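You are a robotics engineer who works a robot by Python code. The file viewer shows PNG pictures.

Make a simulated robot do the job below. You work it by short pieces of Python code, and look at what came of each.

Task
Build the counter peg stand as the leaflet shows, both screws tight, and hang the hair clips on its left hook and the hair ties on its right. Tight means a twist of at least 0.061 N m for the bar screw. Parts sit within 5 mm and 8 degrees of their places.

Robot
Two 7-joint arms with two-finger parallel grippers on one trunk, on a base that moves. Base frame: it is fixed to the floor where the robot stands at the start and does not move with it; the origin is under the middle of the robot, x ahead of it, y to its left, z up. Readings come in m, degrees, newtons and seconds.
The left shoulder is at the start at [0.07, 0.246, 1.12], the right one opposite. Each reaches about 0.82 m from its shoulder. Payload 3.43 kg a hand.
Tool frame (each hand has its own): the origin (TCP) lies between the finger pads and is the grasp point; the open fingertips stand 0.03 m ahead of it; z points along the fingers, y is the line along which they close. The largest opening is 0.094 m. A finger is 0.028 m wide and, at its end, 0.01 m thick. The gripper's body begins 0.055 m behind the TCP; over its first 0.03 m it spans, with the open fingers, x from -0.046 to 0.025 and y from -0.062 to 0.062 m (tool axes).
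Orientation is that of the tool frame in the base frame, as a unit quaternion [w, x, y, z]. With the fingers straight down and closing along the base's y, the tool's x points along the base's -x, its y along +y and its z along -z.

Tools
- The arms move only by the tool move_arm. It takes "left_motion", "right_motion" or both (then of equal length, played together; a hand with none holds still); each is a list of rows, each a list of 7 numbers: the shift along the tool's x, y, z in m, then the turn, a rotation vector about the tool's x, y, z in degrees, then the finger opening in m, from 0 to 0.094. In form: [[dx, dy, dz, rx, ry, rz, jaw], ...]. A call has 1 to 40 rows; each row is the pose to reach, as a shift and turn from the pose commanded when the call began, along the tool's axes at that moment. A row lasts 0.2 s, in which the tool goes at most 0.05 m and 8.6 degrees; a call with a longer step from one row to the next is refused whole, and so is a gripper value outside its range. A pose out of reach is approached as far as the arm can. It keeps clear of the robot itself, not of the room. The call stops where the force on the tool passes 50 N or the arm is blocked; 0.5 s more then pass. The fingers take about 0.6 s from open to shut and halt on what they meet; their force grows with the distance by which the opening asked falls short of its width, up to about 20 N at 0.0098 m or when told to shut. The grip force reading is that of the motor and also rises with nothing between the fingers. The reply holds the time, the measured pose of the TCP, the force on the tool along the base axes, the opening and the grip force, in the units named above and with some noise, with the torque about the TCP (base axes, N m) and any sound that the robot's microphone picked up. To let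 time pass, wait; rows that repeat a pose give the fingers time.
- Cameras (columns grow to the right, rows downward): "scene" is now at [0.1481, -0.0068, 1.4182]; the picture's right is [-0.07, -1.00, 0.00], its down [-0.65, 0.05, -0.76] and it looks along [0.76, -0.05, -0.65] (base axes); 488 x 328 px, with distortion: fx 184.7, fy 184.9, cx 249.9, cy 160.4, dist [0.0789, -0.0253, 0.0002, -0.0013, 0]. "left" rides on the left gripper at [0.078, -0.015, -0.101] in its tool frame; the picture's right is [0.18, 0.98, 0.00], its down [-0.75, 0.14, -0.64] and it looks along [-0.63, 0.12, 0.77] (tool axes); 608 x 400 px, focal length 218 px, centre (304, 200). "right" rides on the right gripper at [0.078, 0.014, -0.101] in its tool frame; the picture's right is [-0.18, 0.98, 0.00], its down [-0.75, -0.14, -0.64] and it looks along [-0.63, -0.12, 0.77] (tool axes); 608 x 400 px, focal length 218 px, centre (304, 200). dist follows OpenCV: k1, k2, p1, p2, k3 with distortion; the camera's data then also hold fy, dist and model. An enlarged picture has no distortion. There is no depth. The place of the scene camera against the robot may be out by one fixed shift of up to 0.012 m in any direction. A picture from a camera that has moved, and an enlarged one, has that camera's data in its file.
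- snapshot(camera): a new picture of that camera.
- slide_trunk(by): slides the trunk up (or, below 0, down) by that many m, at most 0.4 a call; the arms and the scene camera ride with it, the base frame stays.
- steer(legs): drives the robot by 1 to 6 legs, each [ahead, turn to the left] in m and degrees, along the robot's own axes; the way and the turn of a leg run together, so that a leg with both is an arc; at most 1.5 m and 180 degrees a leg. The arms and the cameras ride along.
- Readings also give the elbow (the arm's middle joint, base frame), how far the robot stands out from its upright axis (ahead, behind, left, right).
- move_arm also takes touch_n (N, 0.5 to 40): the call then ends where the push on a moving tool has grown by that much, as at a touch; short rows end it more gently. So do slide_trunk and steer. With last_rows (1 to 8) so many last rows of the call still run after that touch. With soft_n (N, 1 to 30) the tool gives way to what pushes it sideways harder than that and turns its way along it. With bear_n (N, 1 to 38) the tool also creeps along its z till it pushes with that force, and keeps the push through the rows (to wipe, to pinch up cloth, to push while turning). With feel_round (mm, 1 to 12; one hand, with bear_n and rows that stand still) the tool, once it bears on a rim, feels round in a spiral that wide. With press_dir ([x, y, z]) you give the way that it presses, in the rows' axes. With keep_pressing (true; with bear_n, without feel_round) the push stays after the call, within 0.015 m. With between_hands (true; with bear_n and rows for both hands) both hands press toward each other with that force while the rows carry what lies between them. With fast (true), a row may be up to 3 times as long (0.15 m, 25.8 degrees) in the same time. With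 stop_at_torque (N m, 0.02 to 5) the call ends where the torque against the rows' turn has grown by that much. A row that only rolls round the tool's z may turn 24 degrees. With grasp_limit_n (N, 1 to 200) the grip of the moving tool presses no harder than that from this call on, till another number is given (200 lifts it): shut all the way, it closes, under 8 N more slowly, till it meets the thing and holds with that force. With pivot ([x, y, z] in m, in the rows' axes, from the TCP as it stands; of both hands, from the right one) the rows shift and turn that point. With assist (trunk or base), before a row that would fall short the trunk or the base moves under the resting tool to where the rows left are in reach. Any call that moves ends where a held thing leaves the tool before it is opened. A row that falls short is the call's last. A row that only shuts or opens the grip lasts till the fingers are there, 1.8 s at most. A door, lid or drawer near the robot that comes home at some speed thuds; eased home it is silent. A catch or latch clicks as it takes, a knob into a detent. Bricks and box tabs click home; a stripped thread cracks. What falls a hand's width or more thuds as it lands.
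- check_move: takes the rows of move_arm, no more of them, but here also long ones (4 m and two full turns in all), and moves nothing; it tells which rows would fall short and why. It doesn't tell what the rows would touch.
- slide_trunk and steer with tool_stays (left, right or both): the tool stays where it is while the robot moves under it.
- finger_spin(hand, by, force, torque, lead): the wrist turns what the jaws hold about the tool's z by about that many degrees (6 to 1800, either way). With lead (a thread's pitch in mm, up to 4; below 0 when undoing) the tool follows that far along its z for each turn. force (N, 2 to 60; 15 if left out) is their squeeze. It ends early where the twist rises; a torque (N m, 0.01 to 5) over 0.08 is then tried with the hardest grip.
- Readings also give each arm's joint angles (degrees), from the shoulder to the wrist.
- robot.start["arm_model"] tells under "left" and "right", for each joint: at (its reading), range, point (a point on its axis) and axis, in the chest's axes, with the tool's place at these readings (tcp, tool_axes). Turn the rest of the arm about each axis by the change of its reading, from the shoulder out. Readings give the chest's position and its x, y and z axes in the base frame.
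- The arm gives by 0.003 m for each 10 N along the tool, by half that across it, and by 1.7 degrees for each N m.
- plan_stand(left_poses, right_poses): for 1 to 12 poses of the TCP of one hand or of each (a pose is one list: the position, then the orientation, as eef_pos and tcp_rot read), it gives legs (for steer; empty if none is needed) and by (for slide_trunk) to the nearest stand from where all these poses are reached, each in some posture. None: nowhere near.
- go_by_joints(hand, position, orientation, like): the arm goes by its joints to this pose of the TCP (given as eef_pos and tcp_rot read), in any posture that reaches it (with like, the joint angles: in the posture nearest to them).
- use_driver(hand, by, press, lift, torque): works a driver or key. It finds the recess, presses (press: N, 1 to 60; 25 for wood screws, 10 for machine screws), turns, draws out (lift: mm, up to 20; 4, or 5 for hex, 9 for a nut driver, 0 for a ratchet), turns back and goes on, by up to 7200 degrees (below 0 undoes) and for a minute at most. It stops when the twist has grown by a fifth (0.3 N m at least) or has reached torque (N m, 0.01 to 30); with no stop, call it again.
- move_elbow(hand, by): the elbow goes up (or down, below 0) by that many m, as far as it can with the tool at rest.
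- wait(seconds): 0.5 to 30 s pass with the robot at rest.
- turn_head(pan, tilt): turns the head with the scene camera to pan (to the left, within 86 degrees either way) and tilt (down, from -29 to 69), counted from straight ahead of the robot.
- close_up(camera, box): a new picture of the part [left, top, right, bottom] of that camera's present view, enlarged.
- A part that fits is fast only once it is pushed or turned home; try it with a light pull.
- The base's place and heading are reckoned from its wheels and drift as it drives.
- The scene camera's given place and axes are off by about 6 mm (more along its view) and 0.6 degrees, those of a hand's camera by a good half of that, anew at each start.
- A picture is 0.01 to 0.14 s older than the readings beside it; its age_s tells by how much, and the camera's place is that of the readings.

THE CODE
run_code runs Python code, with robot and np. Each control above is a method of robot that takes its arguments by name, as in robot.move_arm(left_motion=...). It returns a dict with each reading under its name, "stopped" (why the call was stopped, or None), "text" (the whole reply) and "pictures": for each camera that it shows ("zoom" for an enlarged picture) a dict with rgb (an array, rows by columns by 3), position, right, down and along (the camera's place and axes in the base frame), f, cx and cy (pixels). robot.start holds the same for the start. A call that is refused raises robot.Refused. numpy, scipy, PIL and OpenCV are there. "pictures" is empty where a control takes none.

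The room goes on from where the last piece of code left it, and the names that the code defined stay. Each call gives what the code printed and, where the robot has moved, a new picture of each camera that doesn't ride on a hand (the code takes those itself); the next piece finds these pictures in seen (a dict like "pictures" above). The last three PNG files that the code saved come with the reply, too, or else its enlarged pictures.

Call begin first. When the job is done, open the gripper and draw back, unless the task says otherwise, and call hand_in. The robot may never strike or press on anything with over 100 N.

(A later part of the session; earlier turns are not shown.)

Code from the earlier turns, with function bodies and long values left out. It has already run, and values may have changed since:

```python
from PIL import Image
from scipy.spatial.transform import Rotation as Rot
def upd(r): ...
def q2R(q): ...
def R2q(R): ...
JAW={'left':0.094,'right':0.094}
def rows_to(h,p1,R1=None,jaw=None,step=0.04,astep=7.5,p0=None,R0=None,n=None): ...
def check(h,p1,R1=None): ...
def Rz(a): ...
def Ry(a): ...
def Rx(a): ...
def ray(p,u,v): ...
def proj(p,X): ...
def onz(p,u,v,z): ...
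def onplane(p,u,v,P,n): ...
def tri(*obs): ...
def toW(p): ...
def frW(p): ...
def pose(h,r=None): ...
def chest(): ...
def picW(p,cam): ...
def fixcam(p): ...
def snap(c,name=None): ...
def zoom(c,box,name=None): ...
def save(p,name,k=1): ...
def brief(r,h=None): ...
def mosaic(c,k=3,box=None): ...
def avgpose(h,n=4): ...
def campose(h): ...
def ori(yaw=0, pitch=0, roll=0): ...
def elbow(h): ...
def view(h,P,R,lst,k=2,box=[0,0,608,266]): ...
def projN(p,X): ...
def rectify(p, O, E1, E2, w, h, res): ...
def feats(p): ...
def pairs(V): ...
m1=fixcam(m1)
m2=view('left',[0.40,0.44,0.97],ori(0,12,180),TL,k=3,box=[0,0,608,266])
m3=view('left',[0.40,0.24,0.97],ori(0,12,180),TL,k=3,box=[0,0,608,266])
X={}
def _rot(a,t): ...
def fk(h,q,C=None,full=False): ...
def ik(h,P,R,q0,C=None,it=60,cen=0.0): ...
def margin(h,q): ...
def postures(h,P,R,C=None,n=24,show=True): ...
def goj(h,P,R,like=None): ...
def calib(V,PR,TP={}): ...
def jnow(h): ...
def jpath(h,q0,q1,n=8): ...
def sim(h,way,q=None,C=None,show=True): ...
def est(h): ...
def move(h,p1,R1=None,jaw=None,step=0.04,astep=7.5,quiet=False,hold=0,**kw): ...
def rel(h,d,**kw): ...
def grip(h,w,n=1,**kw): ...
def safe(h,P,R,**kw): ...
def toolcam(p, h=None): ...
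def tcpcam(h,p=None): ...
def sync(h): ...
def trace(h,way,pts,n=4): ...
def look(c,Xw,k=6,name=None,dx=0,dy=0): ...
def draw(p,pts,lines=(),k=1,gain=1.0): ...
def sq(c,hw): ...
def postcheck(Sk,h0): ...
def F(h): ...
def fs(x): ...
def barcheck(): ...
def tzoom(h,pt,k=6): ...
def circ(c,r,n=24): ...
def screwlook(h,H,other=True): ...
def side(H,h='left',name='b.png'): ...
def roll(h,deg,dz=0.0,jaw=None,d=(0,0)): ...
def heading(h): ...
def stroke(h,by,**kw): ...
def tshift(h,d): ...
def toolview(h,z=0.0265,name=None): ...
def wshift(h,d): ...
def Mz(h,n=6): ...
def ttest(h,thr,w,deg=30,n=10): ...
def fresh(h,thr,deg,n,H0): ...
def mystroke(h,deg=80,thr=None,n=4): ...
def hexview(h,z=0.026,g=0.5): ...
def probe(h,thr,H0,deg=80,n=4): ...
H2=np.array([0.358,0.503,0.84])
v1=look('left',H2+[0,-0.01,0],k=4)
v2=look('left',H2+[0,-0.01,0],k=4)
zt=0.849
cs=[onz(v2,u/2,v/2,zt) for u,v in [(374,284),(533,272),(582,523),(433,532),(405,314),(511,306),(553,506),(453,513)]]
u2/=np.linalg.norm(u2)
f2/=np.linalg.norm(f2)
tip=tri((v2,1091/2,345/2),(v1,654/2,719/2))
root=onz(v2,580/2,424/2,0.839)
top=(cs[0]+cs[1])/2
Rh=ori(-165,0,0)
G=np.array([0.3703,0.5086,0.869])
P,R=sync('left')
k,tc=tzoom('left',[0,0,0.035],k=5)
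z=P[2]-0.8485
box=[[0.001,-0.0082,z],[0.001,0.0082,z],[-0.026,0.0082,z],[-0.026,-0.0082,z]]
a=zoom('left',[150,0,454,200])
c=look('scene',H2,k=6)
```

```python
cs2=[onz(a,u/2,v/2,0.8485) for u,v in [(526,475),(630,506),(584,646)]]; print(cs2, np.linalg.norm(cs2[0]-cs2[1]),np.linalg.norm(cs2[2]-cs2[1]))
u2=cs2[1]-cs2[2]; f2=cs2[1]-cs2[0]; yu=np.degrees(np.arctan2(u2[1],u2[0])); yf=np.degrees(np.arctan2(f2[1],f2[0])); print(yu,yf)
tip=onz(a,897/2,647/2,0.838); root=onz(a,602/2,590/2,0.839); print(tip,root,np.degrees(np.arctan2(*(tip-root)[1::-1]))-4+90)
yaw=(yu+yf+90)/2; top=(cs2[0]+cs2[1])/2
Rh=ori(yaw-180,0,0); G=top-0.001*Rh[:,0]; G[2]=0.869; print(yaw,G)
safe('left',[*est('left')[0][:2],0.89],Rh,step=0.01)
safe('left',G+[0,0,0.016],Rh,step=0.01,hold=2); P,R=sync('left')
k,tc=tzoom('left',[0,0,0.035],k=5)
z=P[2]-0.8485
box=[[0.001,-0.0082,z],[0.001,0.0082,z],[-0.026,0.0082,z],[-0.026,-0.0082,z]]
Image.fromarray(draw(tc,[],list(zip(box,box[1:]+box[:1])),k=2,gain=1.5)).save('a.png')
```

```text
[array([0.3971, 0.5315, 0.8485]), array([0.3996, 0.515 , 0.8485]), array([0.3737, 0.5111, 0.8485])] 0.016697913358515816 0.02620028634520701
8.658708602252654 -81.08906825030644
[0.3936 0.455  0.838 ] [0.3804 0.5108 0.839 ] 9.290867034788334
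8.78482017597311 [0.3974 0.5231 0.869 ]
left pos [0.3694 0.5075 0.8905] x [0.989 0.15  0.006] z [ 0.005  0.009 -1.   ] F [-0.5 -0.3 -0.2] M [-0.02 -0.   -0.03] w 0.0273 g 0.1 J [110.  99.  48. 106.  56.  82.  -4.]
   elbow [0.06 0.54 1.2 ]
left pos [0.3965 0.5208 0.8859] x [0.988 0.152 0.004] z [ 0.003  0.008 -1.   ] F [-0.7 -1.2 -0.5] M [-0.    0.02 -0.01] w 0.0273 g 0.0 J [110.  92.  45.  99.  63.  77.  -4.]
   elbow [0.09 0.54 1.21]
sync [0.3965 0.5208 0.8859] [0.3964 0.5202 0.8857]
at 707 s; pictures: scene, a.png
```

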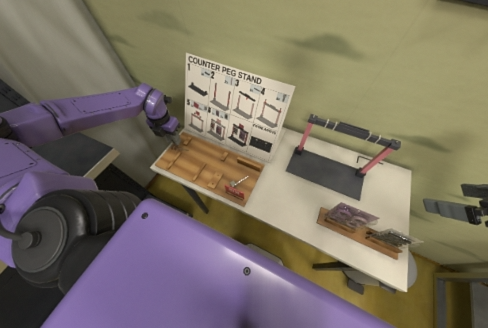

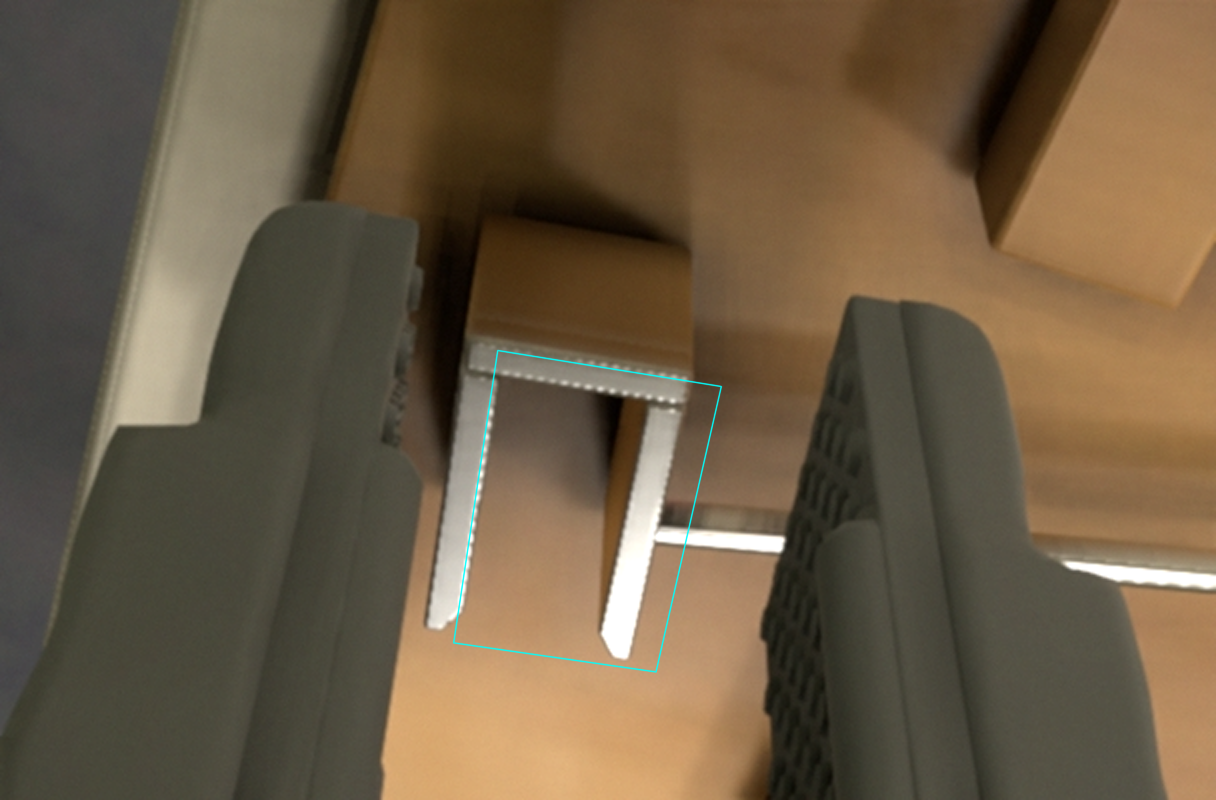

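```python
d=R@np.array([0.0004,-0.0023,0])
move('left',[P[0]+d[0],P[1]+d[1],0.88],Rh,step=0.003,hold=1)
r=rel('left',[0,0,-0.015],step=0.002,touch_n=3)
grip('left',0.0); Pg,Rg=sync('left')
k1,tc1=tzoom('left',[0,0,0.025],k=5)
rel('left',[0,0,0.03],step=0.01)
rel('left',[0,-0.04,0.05],step=0.03)
k2,tc2=tzoom('left',[0,0,0.025],k=5)
z=Pg[2]-0.8485
box=[[0.001,-0.0082,z],[0.001,0.0082,z],[-0.026,0.0082,z],[-0.026,-0.0082,z]]
Image.fromarray(np.hstack([draw(t,[],list(zip(box,box[1:]+box[:1])),gain=1.5) for t in [tc1,tc2]])).save('a.png')
```

```text
left pos [0.3973 0.5231 0.8775] x [ 0.988  0.152 -0.004] z [-0.003 -0.004 -1.   ] F [-0.8  0.   0. ] M [0.02 0.02 0.03] w 0.0273 g 0.1 J [109.  90.  44.  97.  66.  76.  -5.]
left pos [0.3985 0.5243 0.8642] x [ 0.988  0.152 -0.004] z [-0.003 -0.004 -1.   ] F [ 0.1  0.  -0.4] M [-0.03 -0.   -0.01] w 0.0273 g 0.1 J [108.  88.  43.  96.  68.  72.  -4.]
left pos [0.3986 0.5244 0.8638] x [ 0.988  0.152 -0.004] z [-0.003 -0.004 -1.   ] F [-0.5 -0.1  0.1] M [-0.02 -0.    0.01] w 0.016 g 20.2 J [108.  88.  43.  96.  68.  72.  -3.]
sync [0.3986 0.5244 0.8638] [0.3983 0.5244 0.8646]
left pos [0.3974 0.5245 0.8943] x [ 0.988  0.152 -0.004] z [-0.003 -0.004 -1.   ] F [-0.5 -0.6 -0.1] M [-0.03 -0.    0.02] w 0.0161 g 20.3 J [111.  92.  46.  99.  63.  80.  -6.]
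left pos [0.3984 0.4839 0.9459] x [ 0.988  0.152 -0.004] z [-0.003 -0.004 -1.   ] F [ 0.5 -0.3 -1. ] M [ 0.02 -0.03 -0.01] w 0.0161 g 20.1 J [115.  95.  51. 108.  56.  93.  -5.]
at 713 s; pictures: scene, a.png
```

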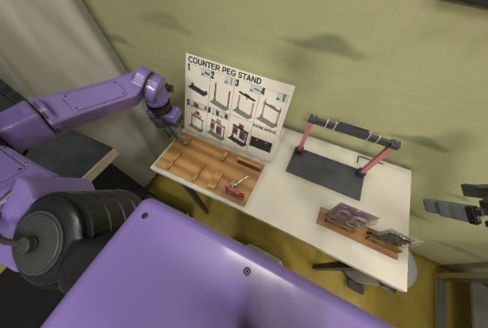

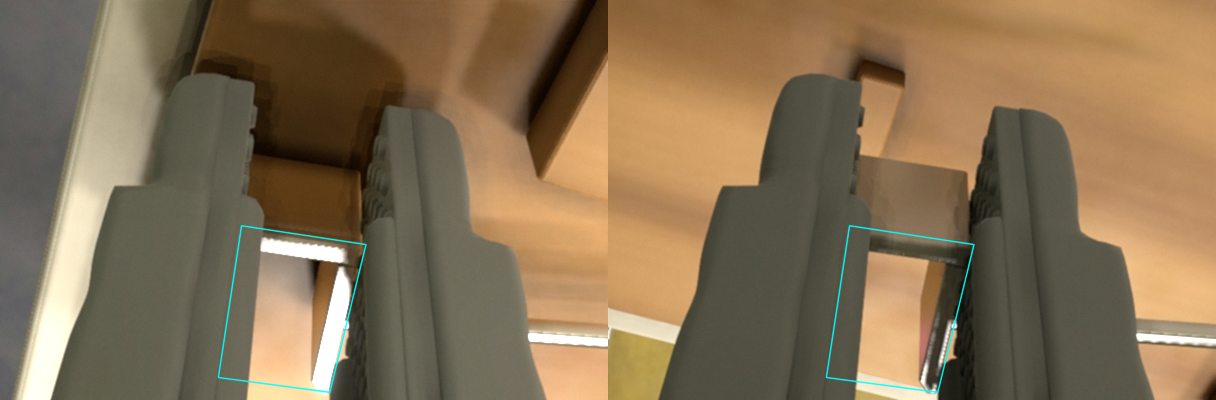

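```python
way=[([0.40,0.30,1.0],ori(130,0,0)),([0.41,0.10,1.0],ori(60,0,0)),([0.42,0.02,0.90],ori(0,0,0))]
sim('left',way+[([0.41,0.02,0.86],ori(0,45,0)),([0.41,0.02,0.93],ori(0,45,0)),([0.42,0.0,0.93],ori(45,0,0)),([0.42,-0.03,0.87],ori(-90,45,180))])
for P,R in way: safe('left',P,R)
sync('left')
```

```text
[0.4 0.3 1. ] [113.  78.  59. 126.  60.  96. -31.] err 0.0000 m 18 elbow [0.16 0.52 1.25]
[0.41 0.1  1.  ] [108.  38.  65. 118.  72.  85. -68.] err 0.0000 m 17 elbow [0.31 0.4  1.29]
[0.42 0.02 0.9 ] [  98.   17.   59.  102.   72.   71. -117.] err 0.0000 m 27 elbow [0.35 0.31 1.25]
[0.41 0.02 0.86] [ 97.   0.  41. 115.   7.  88. -64.] err 0.0000 m 23 elbow [0.36 0.23 1.25]
[0.41 0.02 0.93] [106.   6.  48. 124.  13.  90. -70.] err 0.0000 m 20 elbow [0.35 0.25 1.29]
[0.42 0.   0.93] [ 91.  19.  72. 101.  62.  85. -76.] err 0.0000 m 22 elbow [0.35 0.31 1.23]
[ 0.42 -0.03  0.87] [ 60.  37.  87. 102.  76.  40. -46.] err 0.0000 m 42 elbow [0.29 0.4  1.1 ]
left pos [0.3994 0.2997 0.9993] x [ 0.646 -0.764 -0.004] z [-0.003  0.003 -1.   ] F [0.2 0.6 0.1] M [ 0.02  0.02 -0.01] w 0.0161 g 19.7 J [115.  77.  57. 127.  60.  95. -31.]
   elbow [0.16 0.52 1.25]
left pos [0.4101 0.101  1.0029] x [-0.498 -0.867  0.   ] z [ 0.004 -0.002 -1.   ] F [ 0.1  0.  -0.1] M [-0.04 -0.   -0.01] w 0.0161 g 20.7 J [107.  38.  66. 119.  71.  85. -68.]
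   elbow [0.31 0.41 1.3 ]
left pos [0.4172 0.02   0.8968] x [-1.     0.005  0.004] z [-0.004 -0.    -1.   ] F [ 0.7 -0.2  0.2] M [ 0.   -0.02  0.02] w 0.0161 g 19.8 J [  96.   18.   60.  102.   70.   72. -117.]
   elbow [0.36 0.31 1.25]
sync [0.4172 0.02   0.8968] [0.419  0.0186 0.8988]
at 720 s; pictures: scene
```

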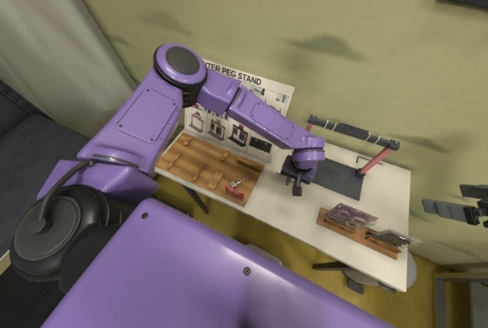

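```python
move('left',[0.42,0.02,0.865],ori(0,0,0),step=0.01,quiet=True)
r=rel('left',[0,0,-0.015],step=0.001,touch_n=2.5); Pd,Rd=sync('left')
grip('left',0.026)
k1,tc1=tzoom('left',[0,0,0.025],k=4)
rel('left',[0,0,0.03],step=0.01)
k2,tc2=tzoom('left',[0,0,0.055],k=4)
# hook: top face at x=Pd[0], u=-X, w=+Z
R45=ori(0,45,0)
tipc=np.array([Pd[0]+0.010,Pd[1],Pd[2]-0.035+0.0095+0.0025]); G=tipc-0.03*R45[:,2]; print(tipc,G)
safe('left',G-0.04*R45[:,2],R45,hold=2); sync('left')
k3,tc3=tzoom('left',[0,0,0.065],k=4)
zt=Pd[2]-0.035+0.0195
box=[[Pd[0],Pd[1]-0.0082,zt],[Pd[0],Pd[1]+0.0082,zt],[Pd[0]+0.027,Pd[1]+0.0082,zt],[Pd[0]+0.027,Pd[1]-0.0082,zt]]
Image.fromarray(np.hstack([draw(t,[],list(zip(box,box[1:]+box[:1])),gain=1.2) for t in [k1,k2,k3]])).save('a.png')
```

```text
left pos [0.4222 0.0186 0.8553] x [-1.    -0.003 -0.004] z [ 0.004  0.002 -1.   ] F [-0.5 -0.6  0.6] M [-0.01  0.05 -0.01] w 0.0161 g 20.0 J [  91.   15.   58.   97.   68.   69. -116.]
STOPPED: stopped in row 12 (left hand): the force on the tool changed by as much as was asked; the commanded pose now lies on the row's line, as far along as the tool got
  > stopped in row 12 (left hand): the force on the tool changed by as much as was asked; the commanded pose now lies on the row's line, as far along as the tool got
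sync [0.4222 0.0186 0.8553] [0.4234 0.0204 0.8568]
left pos [0.4211 0.0203 0.8564] x [-1.    -0.003 -0.004] z [ 0.004  0.002 -1.   ] F [-0.9 -0.4  0.6] M [ 0.03 -0.02  0.03] w 0.0259 g 0.1 J [  91.   15.   58.   97.   67.   69. -115.]
left pos [0.422  0.0196 0.886 ] x [-1.    -0.007 -0.002] z [ 0.002  0.002 -1.   ] F [-0.5  0.8 -0.2] M [0.03 0.01 0.04] w 0.0259 g 0.0 J [  95.   16.   60.  100.   69.   71. -116.]
[0.4328 0.0195 0.8331] [0.4116 0.0195 0.8543]
left pos [0.3842 0.0197 0.883 ] x [-0.707 -0.005 -0.707] z [ 0.707 -0.005 -0.707] F [-0.1 -0.6  0.1] M [-0.04 -0.03  0.  ] w 0.0259 g 0.0 J [102.  -1.  43. 122.   8.  92. -62.]
   elbow [0.36 0.22 1.27]
sync [0.3842 0.0197 0.883 ] [0.3839 0.0197 0.8851]
at 728 s; pictures: scene, a.png
```

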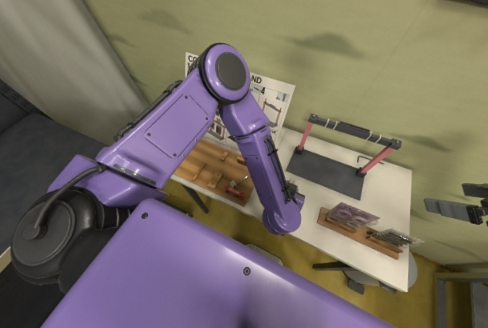

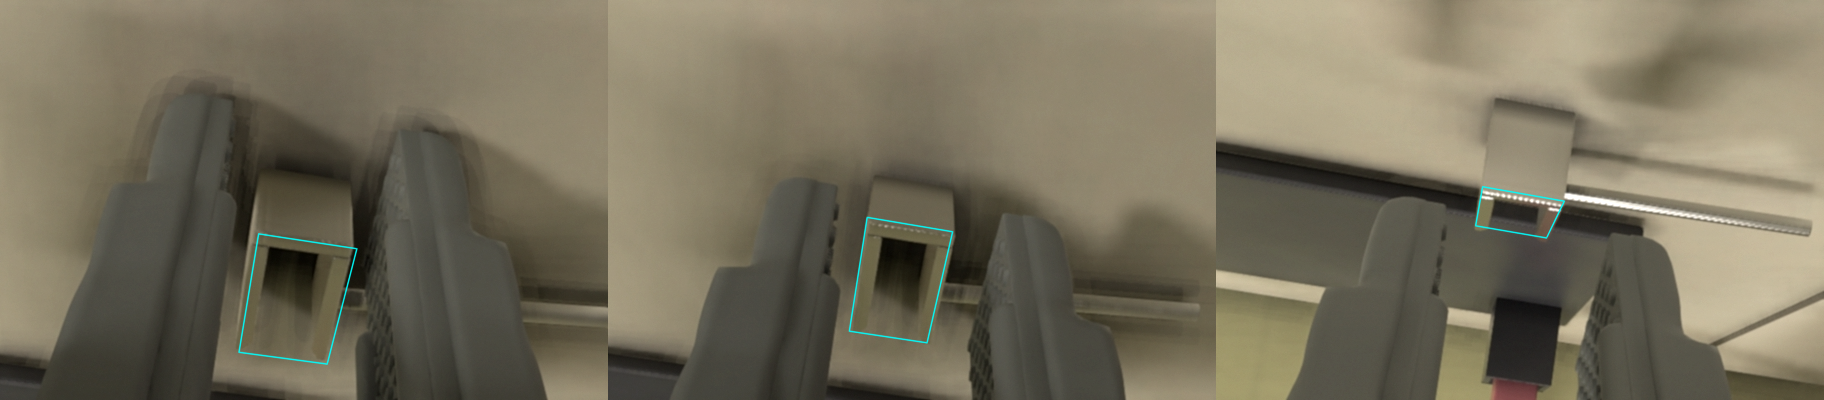

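```python
move('left',G-0.012*R45[:,2],R45,step=0.008,hold=1,quiet=True); sync('left')
r=move('left',G,R45,step=0.002,touch_n=2.5)
grip('left',0.0); Pg,Rg=sync('left')
# hook frame: origin at the middle of its top face; columns front, side, up
def frame(f,u): f=np.array(f,float); u=np.array(u,float); return np.array([f,np.cross(u,f),u]).T
Ho=np.array([Pd[0],Pg[1],zt-0.0098]); HRm=frame([0,1,0],[-1,0,0])
ho_t=Rg.T@(Ho-Pg); ho_t[1]=0; HR_t=Rg.T@HRm; print(ho_t,HR_t)
def hookbox(o,Rm):
    c=[o+Rm@np.array([a*0.0082,b*0.0098,z]) for z in [0,-0.027] for a,b in [(1,1),(1,-1),(-1,-1),(-1,1)]]
    L=[(c[i],c[(i+1)%4]) for i in range(4)]+[(c[i],c[i+4]) for i in range(4)]+[(c[4],c[5]),(c[6],c[7])]
    return L+[(o+Rm@[0.0082,0,-0.0195],o+Rm@[0.0656,0,-0.0155])]
k1,tc1=tzoom('left',[0,0,0.025],k=4)
rel('left',[0,0,0.06],step=0.015)
k2,tc2=tzoom('left',[0,0,0.025],k=4)
Image.fromarray(np.hstack([draw(t,[],hookbox(ho_t,HR_t),gain=1.2,k=1.5) for t in [tc1,tc2]])).save('a.png')
```

```text
sync [0.4033 0.0202 0.8611] [0.402  0.0189 0.8628]
left pos [0.4119 0.0199 0.8548] x [-0.7   -0.001 -0.714] z [ 0.714  0.    -0.7  ] F [-0.1  0.1  0.1] M [ 0.01 -0.03  0.02] w 0.0259 g 0.1 J [ 98.  -2.  40. 115.   7.  88. -62.]
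left pos [0.4121 0.0199 0.8546] x [-0.7   -0.001 -0.714] z [ 0.714  0.    -0.7  ] F [-0.3 -0.3 -0.6] M [ 0.01 -0.04 -0.01] w 0.016 g 19.9 J [ 98.  -2.  40. 114.   7.  88. -62.]
sync [0.4121 0.0199 0.8546] [0.4122 0.0189 0.854 ]
[0.0093 0.     0.0241] [[-0.0005  0.7138  0.7003]
 [ 1.     -0.0001  0.0008]
 [ 0.0007  0.7003 -0.7138]]
left pos [0.4097 0.0184 0.9135] x [-0.7   -0.001 -0.714] z [ 0.714  0.    -0.7  ] F [ 0.3  0.7 -0.3] M [ 0.01  0.   -0.02] w 0.016 g 20.4 J [107.   2.  45. 122.  13.  88. -66.]
at 733 s; pictures: scene, a.png
```

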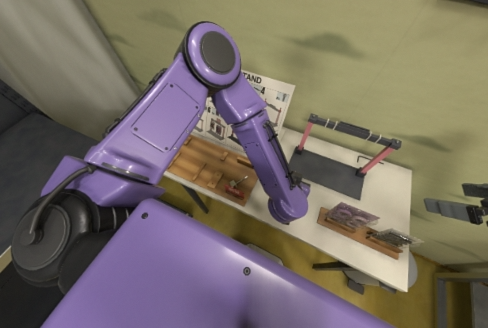

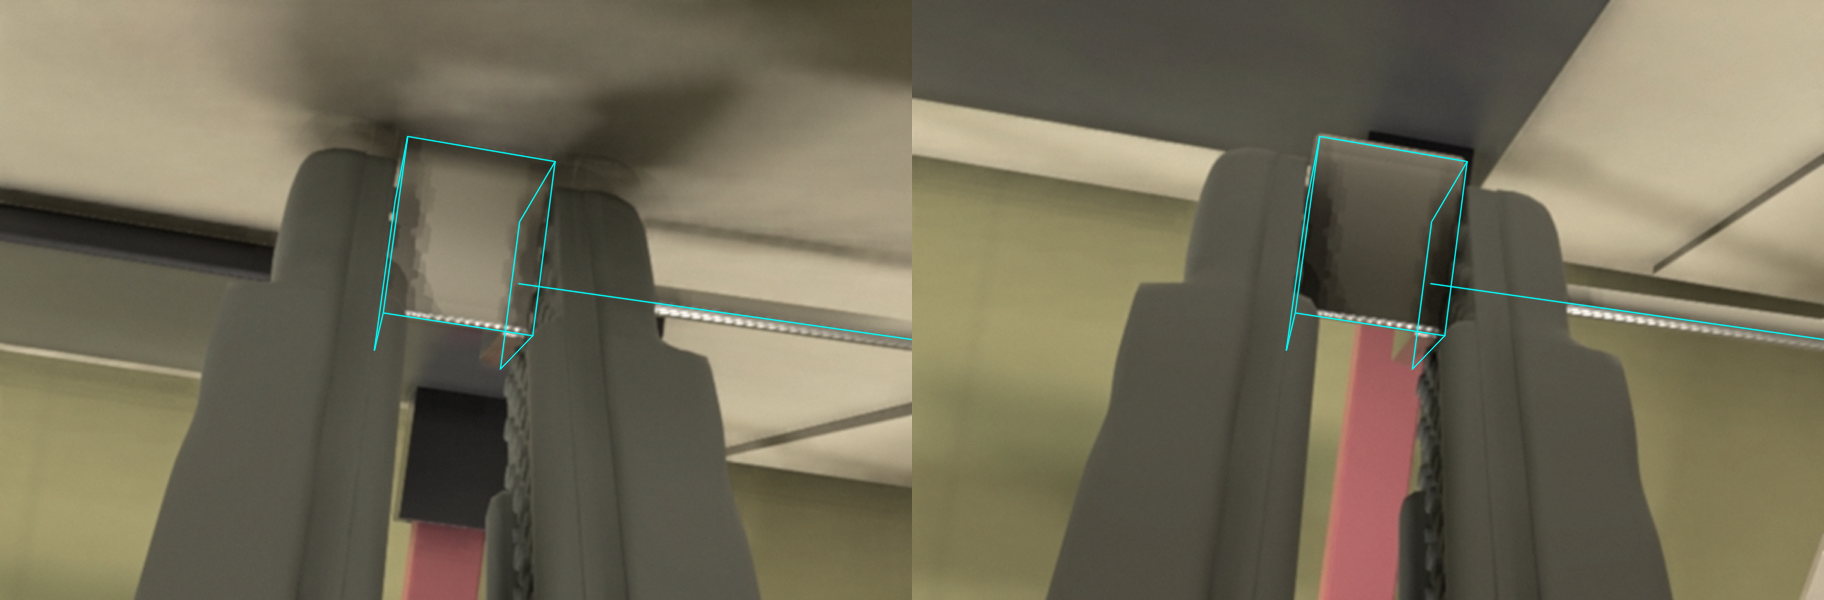

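```python
HF=frame([-1,0,0],[0,0,1]); Rup=Rot.from_matrix(HF@HR_t.T).as_matrix(); print(Rup)
Ho=np.array([0.42,-0.03,0.848])
safe('left',[0.42,0.0,0.94],ori(45,0,0))
safe('left',Ho+[0,0,0.05]-Rup@ho_t,Rup,hold=2); sync('left')
move('left',Ho+[0,0,0.006]-Rup@ho_t,Rup,step=0.012,hold=1)
r=rel('left',[0,0,-0.011],step=0.001,touch_n=2.0); P,R=sync('left'); Ho=P+R@ho_t; print(Ho)
upd(robot.move_arm(left_motion=[[0,0,0,0,0,0,w] for w in [0.014,0.017,0.02,0.026]])); JAW['left']=0.026
rel('left',-0.035*R[:,2],step=0.01)
k1,tc1=tzoom('left',[0,0,0.06],k=4); c=look('scene',Ho,k=6)
Image.fromarray(draw(k1,[],hookbox(Ho,HF),gain=1.2,k=1.5)).save('a.png');Image.fromarray(draw(c,[],hookbox(Ho,HF),gain=1.2,k=1.5)).save('b.png')
```

```text
[[ 0.0005 -1.     -0.0007]
 [-0.7138  0.0001 -0.7003]
 [ 0.7003  0.0008 -0.7138]]
left pos [0.4181 0.0018 0.9398] x [-0.706 -0.708  0.006] z [-0.005 -0.004 -1.   ] F [ 0.6 -0.  -0.1] M [-0.01  0.03  0.  ] w 0.016 g 20.0 J [ 92.  19.  71. 103.  64.  85. -76.]
   elbow [0.35 0.32 1.23]
left pos [ 0.422  -0.0056  0.909 ] x [ 0.001 -0.718  0.696] z [-0.001 -0.696 -0.718] F [ 0.1  0.6 -0.6] M [ 0.06  0.01 -0.01] w 0.016 g 19.6 J [ 62.  42.  91. 108.  76.  47. -46.]
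   elbow [0.27 0.42 1.11]
sync [ 0.422  -0.0056  0.909 ] [ 0.4237 -0.0072  0.9101]
left pos [ 0.419  -0.0068  0.8647] x [-0.004 -0.713  0.701] z [-0.001 -0.701 -0.713] F [-0.7  0.5 -1.1] M [ 0.02 -0.02  0.03] w 0.016 g 20.3 J [ 56.  41.  90. 104.  75.  43. -50.]
left pos [ 0.4175 -0.0073  0.8584] x [-0.004 -0.713  0.701] z [-0.001 -0.701 -0.713] F [-0.1 -0.3  0.9] M [-0.01  0.04 -0.03] w 0.016 g 19.7 J [ 56.  40.  90. 103.  75.  42. -50.]
STOPPED: stopped in row 7 (left hand): the force on the tool changed by as much as was asked; the commanded pose now lies on the row's line, as far along as the tool got
  > stopped in row 7 (left hand): the force on the tool changed by as much as was asked; the commanded pose now lies on the row's line, as far along as the tool got
sync [ 0.4175 -0.0073  0.8584] [ 0.4186 -0.0069  0.8596]
[ 0.418  -0.0306  0.8484]
left pos [0.4156 0.0155 0.8848] x [-0.004 -0.713  0.701] z [-0.001 -0.701 -0.713] F [0.2 0.7 0.4] M [-0.02 -0.04  0.  ] w 0.026 g 0.1 J [ 58.  46.  91. 108.  78.  44. -52.]
at 744 s; pictures: scene, a.png, b.png
```

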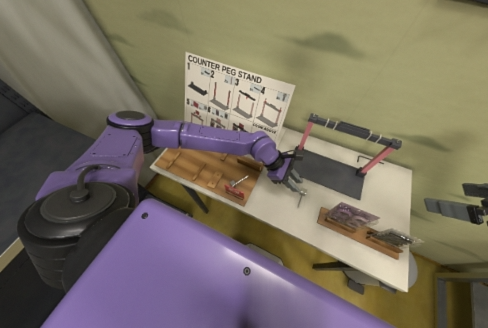

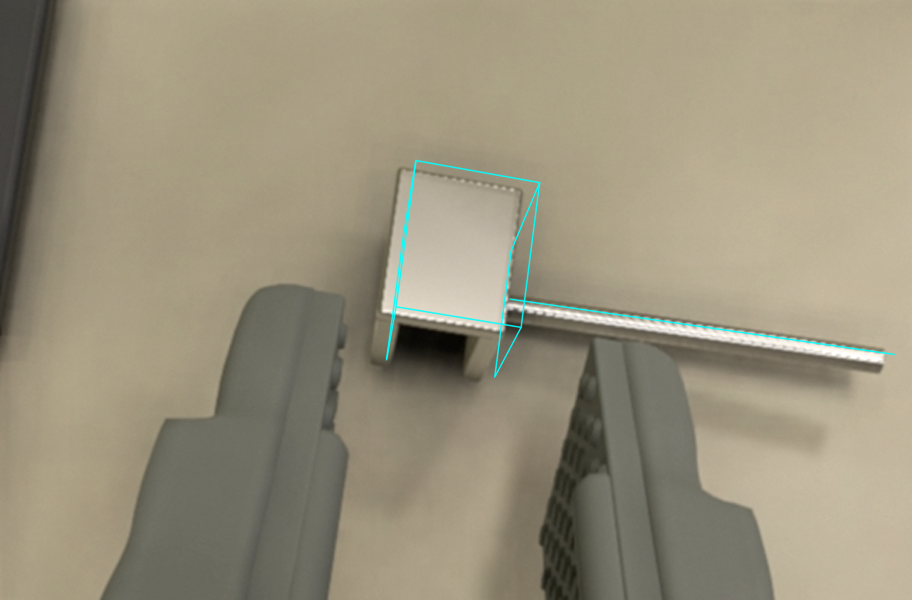

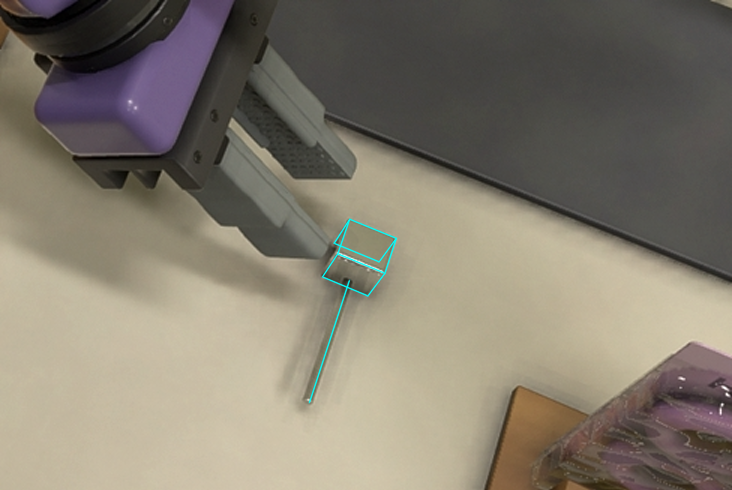

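```python
cs=[onz(k1,u/1.5,v/1.5,0.848) for u,v in [(400,168),(522,190),(504,331),(381,313)]]; Ho=np.mean(cs,0); print(cs,Ho)
R28=ori(-90,28,180)
def hookgrip(Ho,HFm,Rt):
    tipc=Ho+HFm@np.array([0,0.0064,-0.0064])   # side axis = up x front = -Y
    return tipc-0.03*Rt[:,2]
G=hookgrip(Ho,HF,R28); print(G,HF[:,1])
safe('left',G-0.03*R28[:,2],R28,hold=2); sync('left')
move('left',G-0.014*R28[:,2],R28,step=0.006,hold=1); P,R=sync('left')
k2,tc2=tzoom('left',[0,0,0.04],k=5)
Image.fromarray(draw(tc2,[],hookbox(R28.T@(Ho-G)+[0,0,0.014],R28.T@HF),gain=1.2,k=2)).save('a.png')
```

```text
[array([ 0.4281, -0.0392,  0.848 ]), array([ 0.4119, -0.0392,  0.848 ]), array([ 0.4119, -0.0201,  0.848 ]), array([ 0.428 , -0.0198,  0.848 ])] [ 0.42   -0.0296  0.848 ]
[ 0.42   -0.0219  0.8681] [ 0. -1.  0.]
left pos [ 0.4202 -0.0084  0.8944] x [ 0.005 -0.885  0.466] z [ 0.002 -0.466 -0.885] F [ 0.  -0.3  0.2] M [ 0.01 -0.01  0.02] w 0.026 g 0.0 J [ 70.  35.  84. 107.  61.  61. -34.]
   elbow [0.31 0.39 1.14]
sync [ 0.4202 -0.0084  0.8944] [ 0.4209 -0.0069  0.8955]
left pos [ 0.4202 -0.0155  0.8802] x [-0.005 -0.882  0.471] z [-0.    -0.471 -0.882] F [-0.   0.1 -0.9] M [-0.03 -0.01  0.  ] w 0.026 g 0.1 J [ 69.  33.  84. 105.  61.  59. -35.]
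sync [ 0.4202 -0.0155  0.8802] [ 0.4208 -0.0146  0.8812]
at 746 s; pictures: scene, a.png
```

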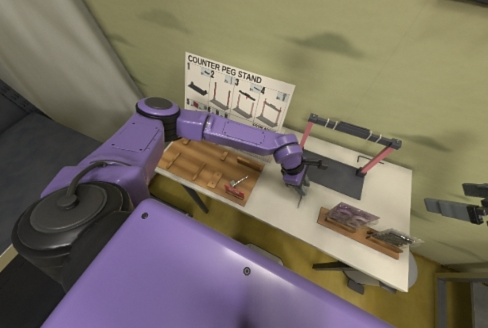

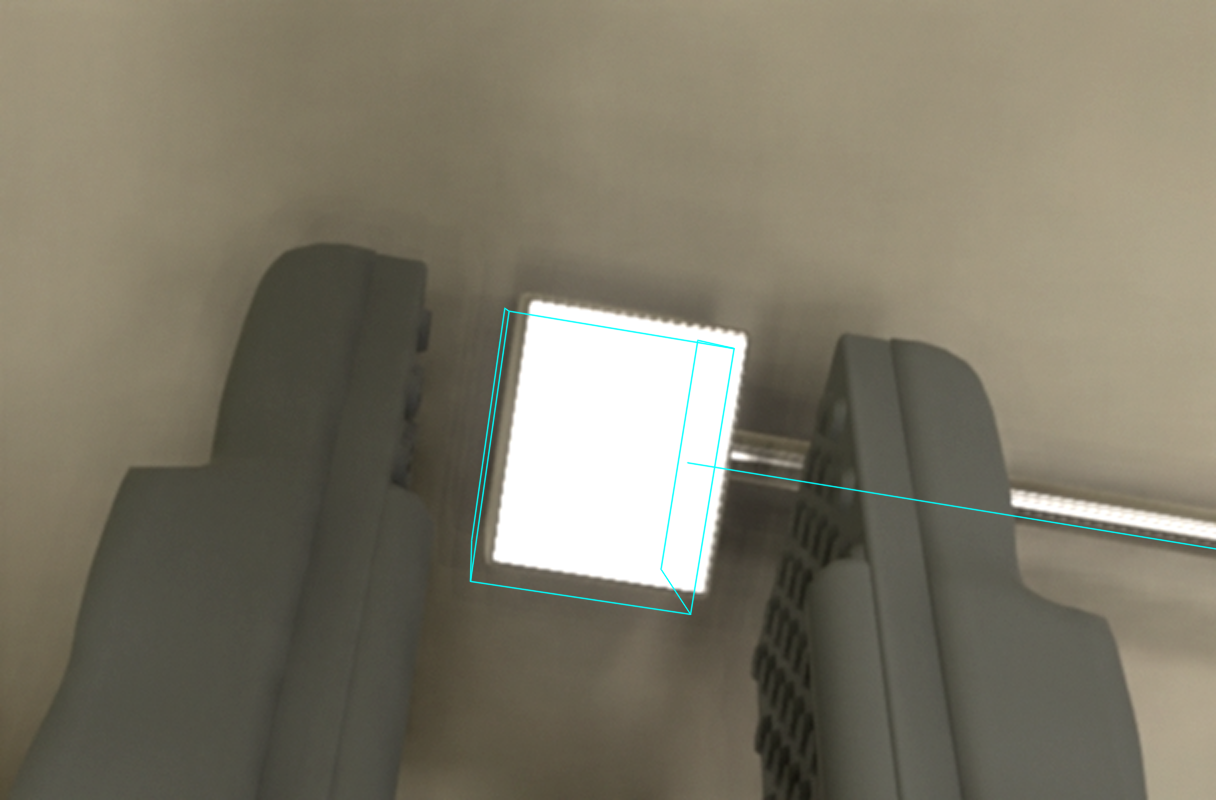

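```python
r=rel('left',0.014*R28[:,2]+[-0.0009,-0.0013,0],step=0.003,touch_n=2.5)
grip('left',0.0); Pg,Rg=sync('left')
ho_t=R28.T@(Ho-G); HR_t=Rg.T@HF
rel('left',[0,0,0.06],step=0.015)
k2,tc2=tzoom('left',[0,0,0.028],k=5)
Image.fromarray(draw(tc2,[],hookbox(ho_t,HR_t),gain=1.0,k=2)).save('a.png')
safe('right',[0.46,-0.27,1.085],ori(45,45,0),hold=1)
```

```text
left pos [ 0.4194 -0.0239  0.8668] x [-0.004 -0.881  0.474] z [ 0.003 -0.474 -0.881] F [ 0.   0.  -0.1] M [-0.02 -0.02 -0.03] w 0.026 g 0.0 J [ 68.  31.  83. 103.  60.  58. -34.]
left pos [ 0.4196 -0.024   0.8666] x [-0.003 -0.881  0.473] z [ 0.003 -0.473 -0.881] F [ 0.1  0.  -0.6] M [-0.01 -0.    0.01] w 0.0161 g 20.3 J [ 68.  31.  83. 103.  60.  58. -34.]
sync [ 0.4196 -0.024   0.8666] [ 0.4193 -0.0222  0.8683]
left pos [ 0.4188 -0.0245  0.9266] x [-0.004 -0.881  0.474] z [ 0.    -0.474 -0.881] F [ 0.1 -0.5  0. ] M [-0.02  0.01  0.01] w 0.0162 g 20.1 J [ 72.  34.  86. 109.  62.  64. -33.]
right pos [ 0.4619 -0.2694  1.0815] x [-0.501 -0.503 -0.704] z [ 0.502  0.494 -0.71 ] F [ 0.2  0.  -0.4] M [ 0.    0.   -0.01] w 0.0939 g 0.0 J [153.  98.  29. 130. -71. -60.   5.]
   elbow [ 0.08 -0.53  1.19]
at 751 s; pictures: scene, a.png
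```

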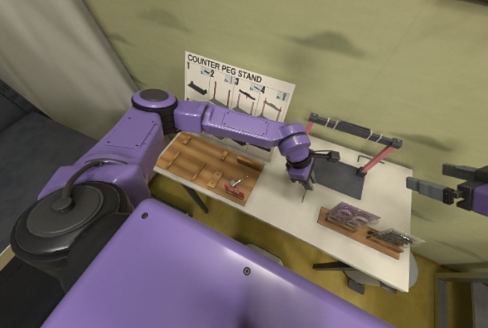

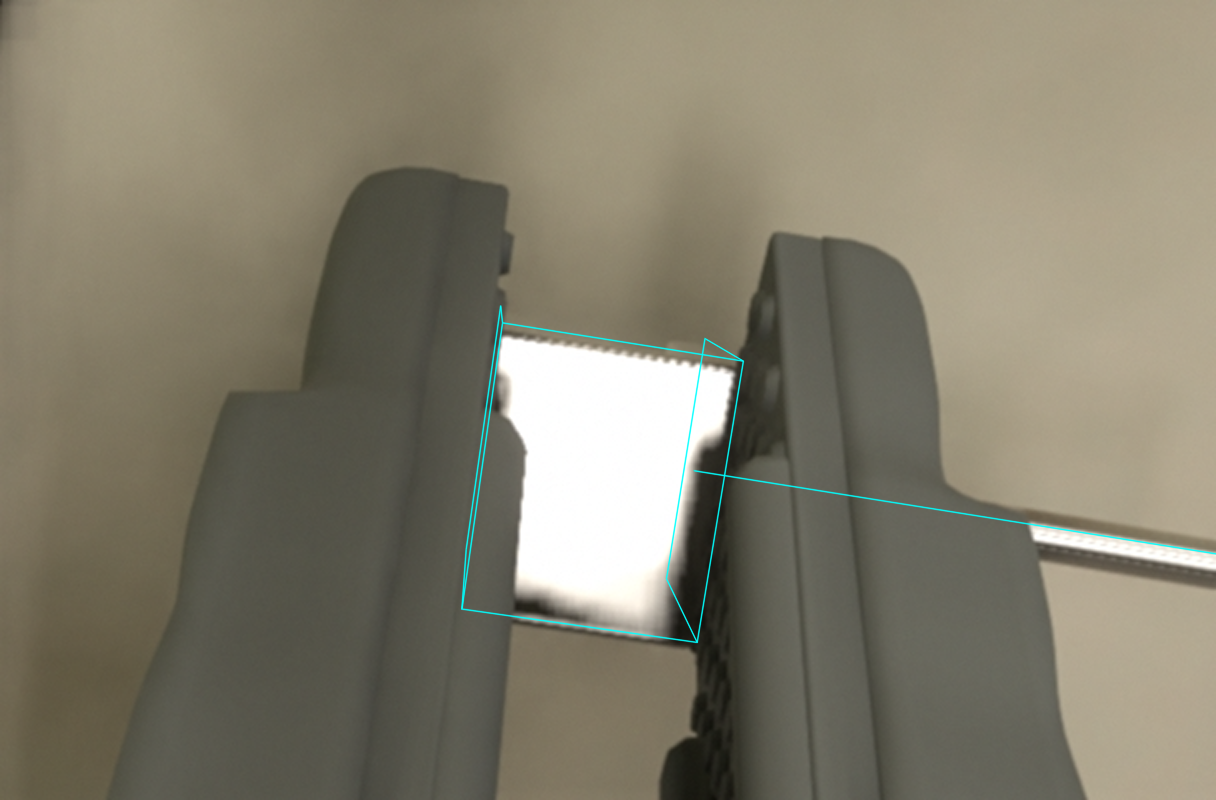

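```python
ho_t=ho_t+np.array([-0.0004,0,-0.0002])
BC=np.array([0.584,-0.0832,1.036]); SEAT_R=BC+[-0.0002,-0.063,0.003]; SEAT_L=BC+[0.0002,0.063,0.003]
Rup=Rot.from_matrix(HF@HR_t.T).as_matrix()
safe('left',[0.45,-0.04,1.10],Rup)
safe('left',SEAT_R+[-0.03,0,0.042]-Rup@ho_t,Rup,step=0.025)
safe('left',SEAT_R+[0,0,0.033]-Rup@ho_t,Rup,step=0.008,hold=2); P,R=sync('left')
def hooklook(Seat):
    P,R=est('left'); o=P+R@ho_t
    k,tc=tzoom('left',[0,0,0.04],k=4); b=look('right',Seat+[0,0,0.008],k=6); c=look('scene',Seat+[0,0,0.008],k=6)
    Image.fromarray(draw(k,[],hookbox(Seat,HF)[:4],gain=1.3,k=2)).save('a.png')
    im=draw(b,[],hookbox(o,R@HR_t),gain=1.4,k=2); Image.fromarray(im).save('b.png')
    u=proj(c,Seat); x0,y0=int(u[0])-80,int(u[1])-80
    Image.fromarray(draw(c,[],k=5,gain=1.5)[y0*5:y0*5+700,x0*5:x0*5+800]).save('c.png')
    return k,tc,b,c
k,tc,b,c=hooklook(SEAT_R)
```

```text
left pos [ 0.4532 -0.0374  1.1004] x [-0.003 -0.881  0.472] z [ 0.002 -0.472 -0.881] F [ 0.7 -0.6 -0.1] M [0.02 0.01 0.01] w 0.0162 g 19.9 J [ 91.  30.  96. 104.  76.  81. -40.]
   elbow [0.34 0.37 1.23]
left pos [ 0.5496 -0.1417  1.0995] x [-0.002 -0.881  0.472] z [-0.001 -0.472 -0.881] F [-0.4  0.5 -0.6] M [-0.02 -0.01 -0.02] w 0.0162 g 19.9 J [ 92.   2.  94.  62.  80.  84. -55.]
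   elbow [0.36 0.23 1.24]
left pos [ 0.5846 -0.1391  1.0924] x [-0.002 -0.881  0.472] z [-0.001 -0.472 -0.881] F [ 0.1 -0.1  0.1] M [ 0.05  0.01 -0.02] w 0.0162 g 19.7 J [ 92.  -4.  94.  48.  82.  86. -65.]
   elbow [0.36 0.2  1.24]
sync [ 0.5846 -0.1391  1.0924] [ 0.5846 -0.1387  1.0931]
at 757 s; pictures: scene, a.png, b.png, c.png
```

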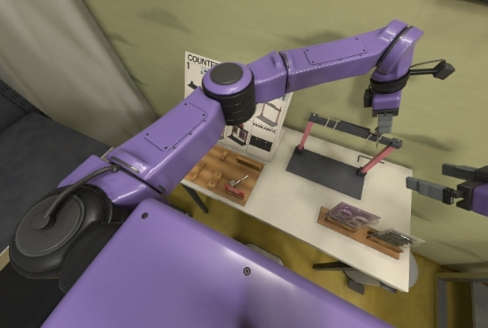

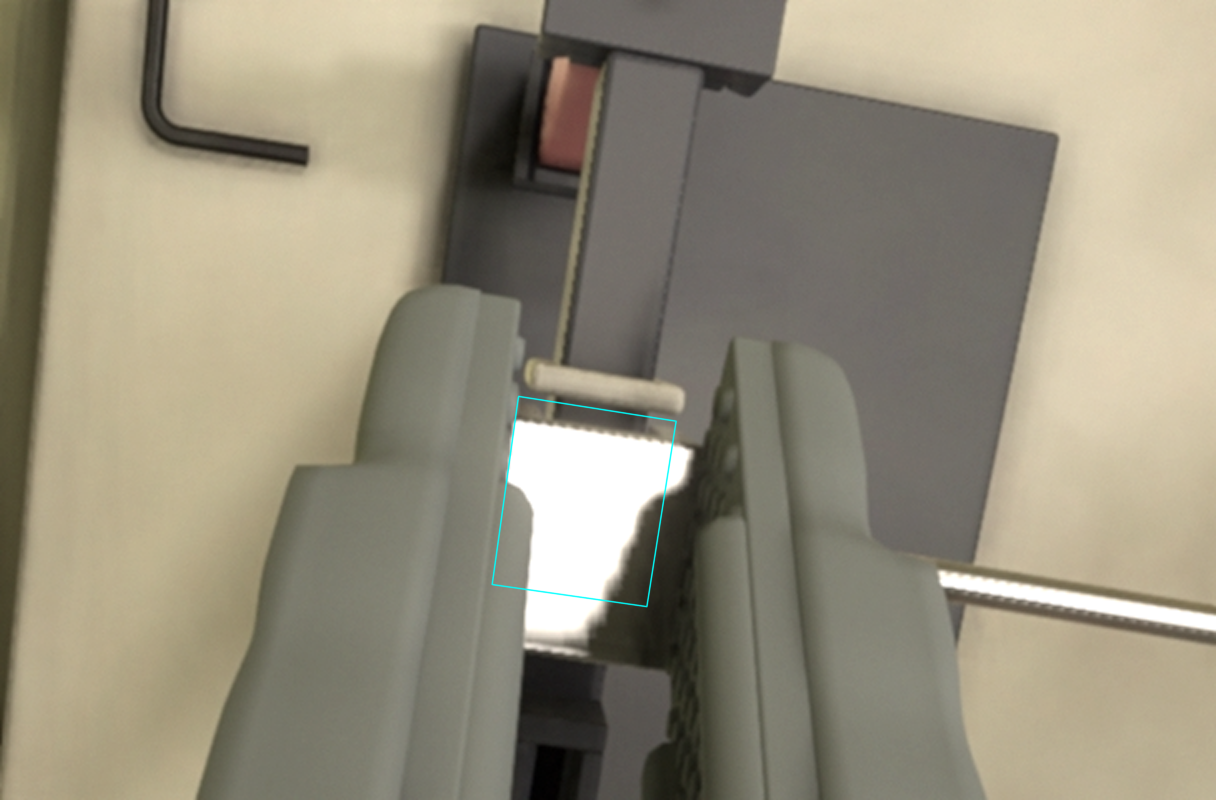

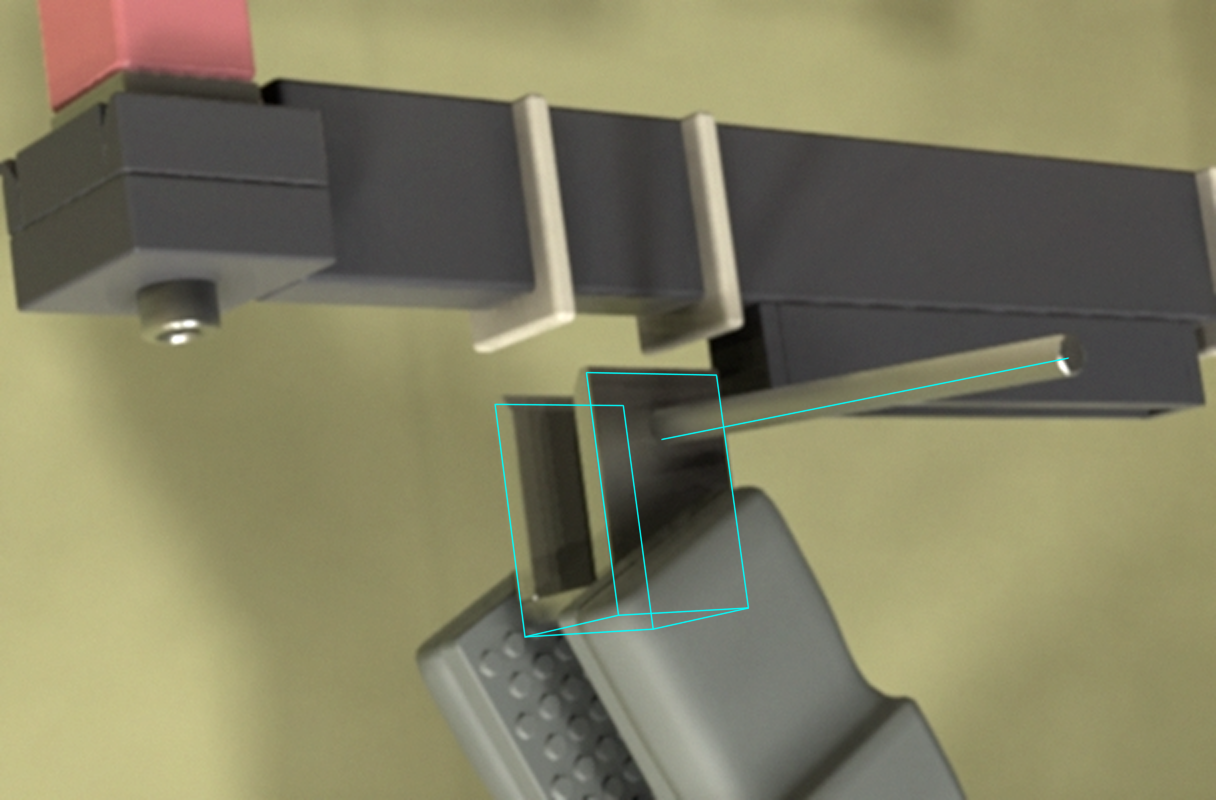

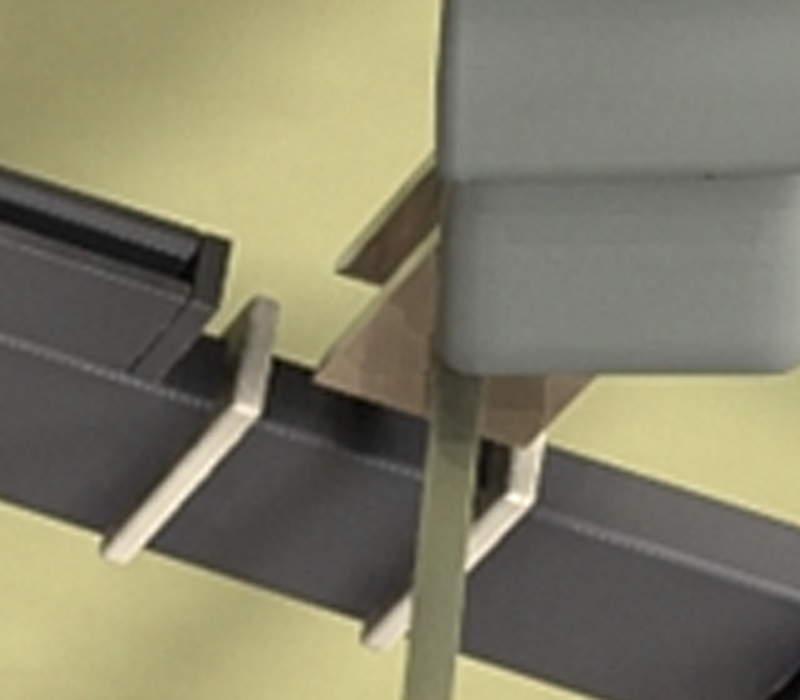

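```python
Pc,Rc_=tcpcam('left',k); o=Pc+Rc_@ho_t
rib=[onz(k,u/2,v/2,1.040) for u,v in [(526,387),(682,413),(530,359),(686,386)]]; print(rib,o)
bar=[onz(k,u/2,v/2,1.036) for u,v in [(562,355),(657,370),(608,55),(703,69)]]; print(bar)
print('ribs by right/scene: outer front top', tri((b,571/2,321/2),(c,(proj(c,SEAT_R)[0]//1-80)+518/5,(proj(c,SEAT_R)[1]//1-80)+497/5)),'inner',tri((b,740/2,331/2),(c,(proj(c,SEAT_R)[0]//1-80)+248/5,(proj(c,SEAT_R)[1]//1-80)+410/5)))
print('leg corners',tri((b,583/2,368/2),(c,(proj(c,SEAT_R)[0]//1-80)+525/5,(proj(c,SEAT_R)[1]//1-80)+448/5)),tri((b,716/2,369/2),(c,(proj(c,SEAT_R)[0]//1-80)+313/5,(proj(c,SEAT_R)[1]//1-80)+380/5)))
```

```text
[array([ 0.5914, -0.1571,  1.04  ]), array([ 0.5752, -0.157 ,  1.04  ]), array([ 0.5914, -0.1599,  1.04  ]), array([ 0.5753, -0.1597,  1.04  ])] [ 0.5846 -0.146   1.073 ]
[array([ 0.5881, -0.1608,  1.036 ]), array([ 0.5781, -0.1608,  1.036 ]), array([ 0.5878, -0.1907,  1.036 ]), array([ 0.5782, -0.191 ,  1.036 ])]
ribs by right/scene: outer front top (array([ 0.5758, -0.1575,  1.04  ]), array([0.1, 0.1])) inner (array([ 0.5756, -0.1321,  1.0404]), array([0.2, 0.2]))
leg corners (array([ 0.5773, -0.1553,  1.0448]), array([0.1, 0.1])) (array([ 0.5772, -0.1355,  1.0448]), array([0., 0.]))
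at 757 s; pictures: none, as the robot has not moved
```

```python
rel('left',[-0.0015,0.0005,-0.002],step=0.001,hold=1)
r=rel('left',[0,0,-0.026],step=0.001,touch_n=3); P,R=sync('left'); print(P+R@ho_t-SEAT_R)
k,tc,b,c=hooklook(SEAT_R)
```

```text
left pos [ 0.5835 -0.1378  1.0919] x [-0.002 -0.881  0.472] z [-0.001 -0.472 -0.881] F [-0.3 -0.2 -0.2] M [0.01 0.01 0.  ] w 0.0162 g 20.4 J [ 92.  -3.  94.  49.  82.  85. -64.]
left pos [ 0.5835 -0.1375  1.0667] x [-0.002 -0.881  0.472] z [-0.001 -0.472 -0.881] F [ 0.2  0.5 -1.5] M [-0.04 -0.01  0.  ] w 0.0162 g 20.2 J [ 89.  -3.  93.  50.  81.  83. -64.]
sync [ 0.5835 -0.1375  1.0667] [ 0.5843 -0.1368  1.0664]
[0.0001 0.0017 0.0075]
at 764 s; pictures: scene, a.png, b.png, c.png
```

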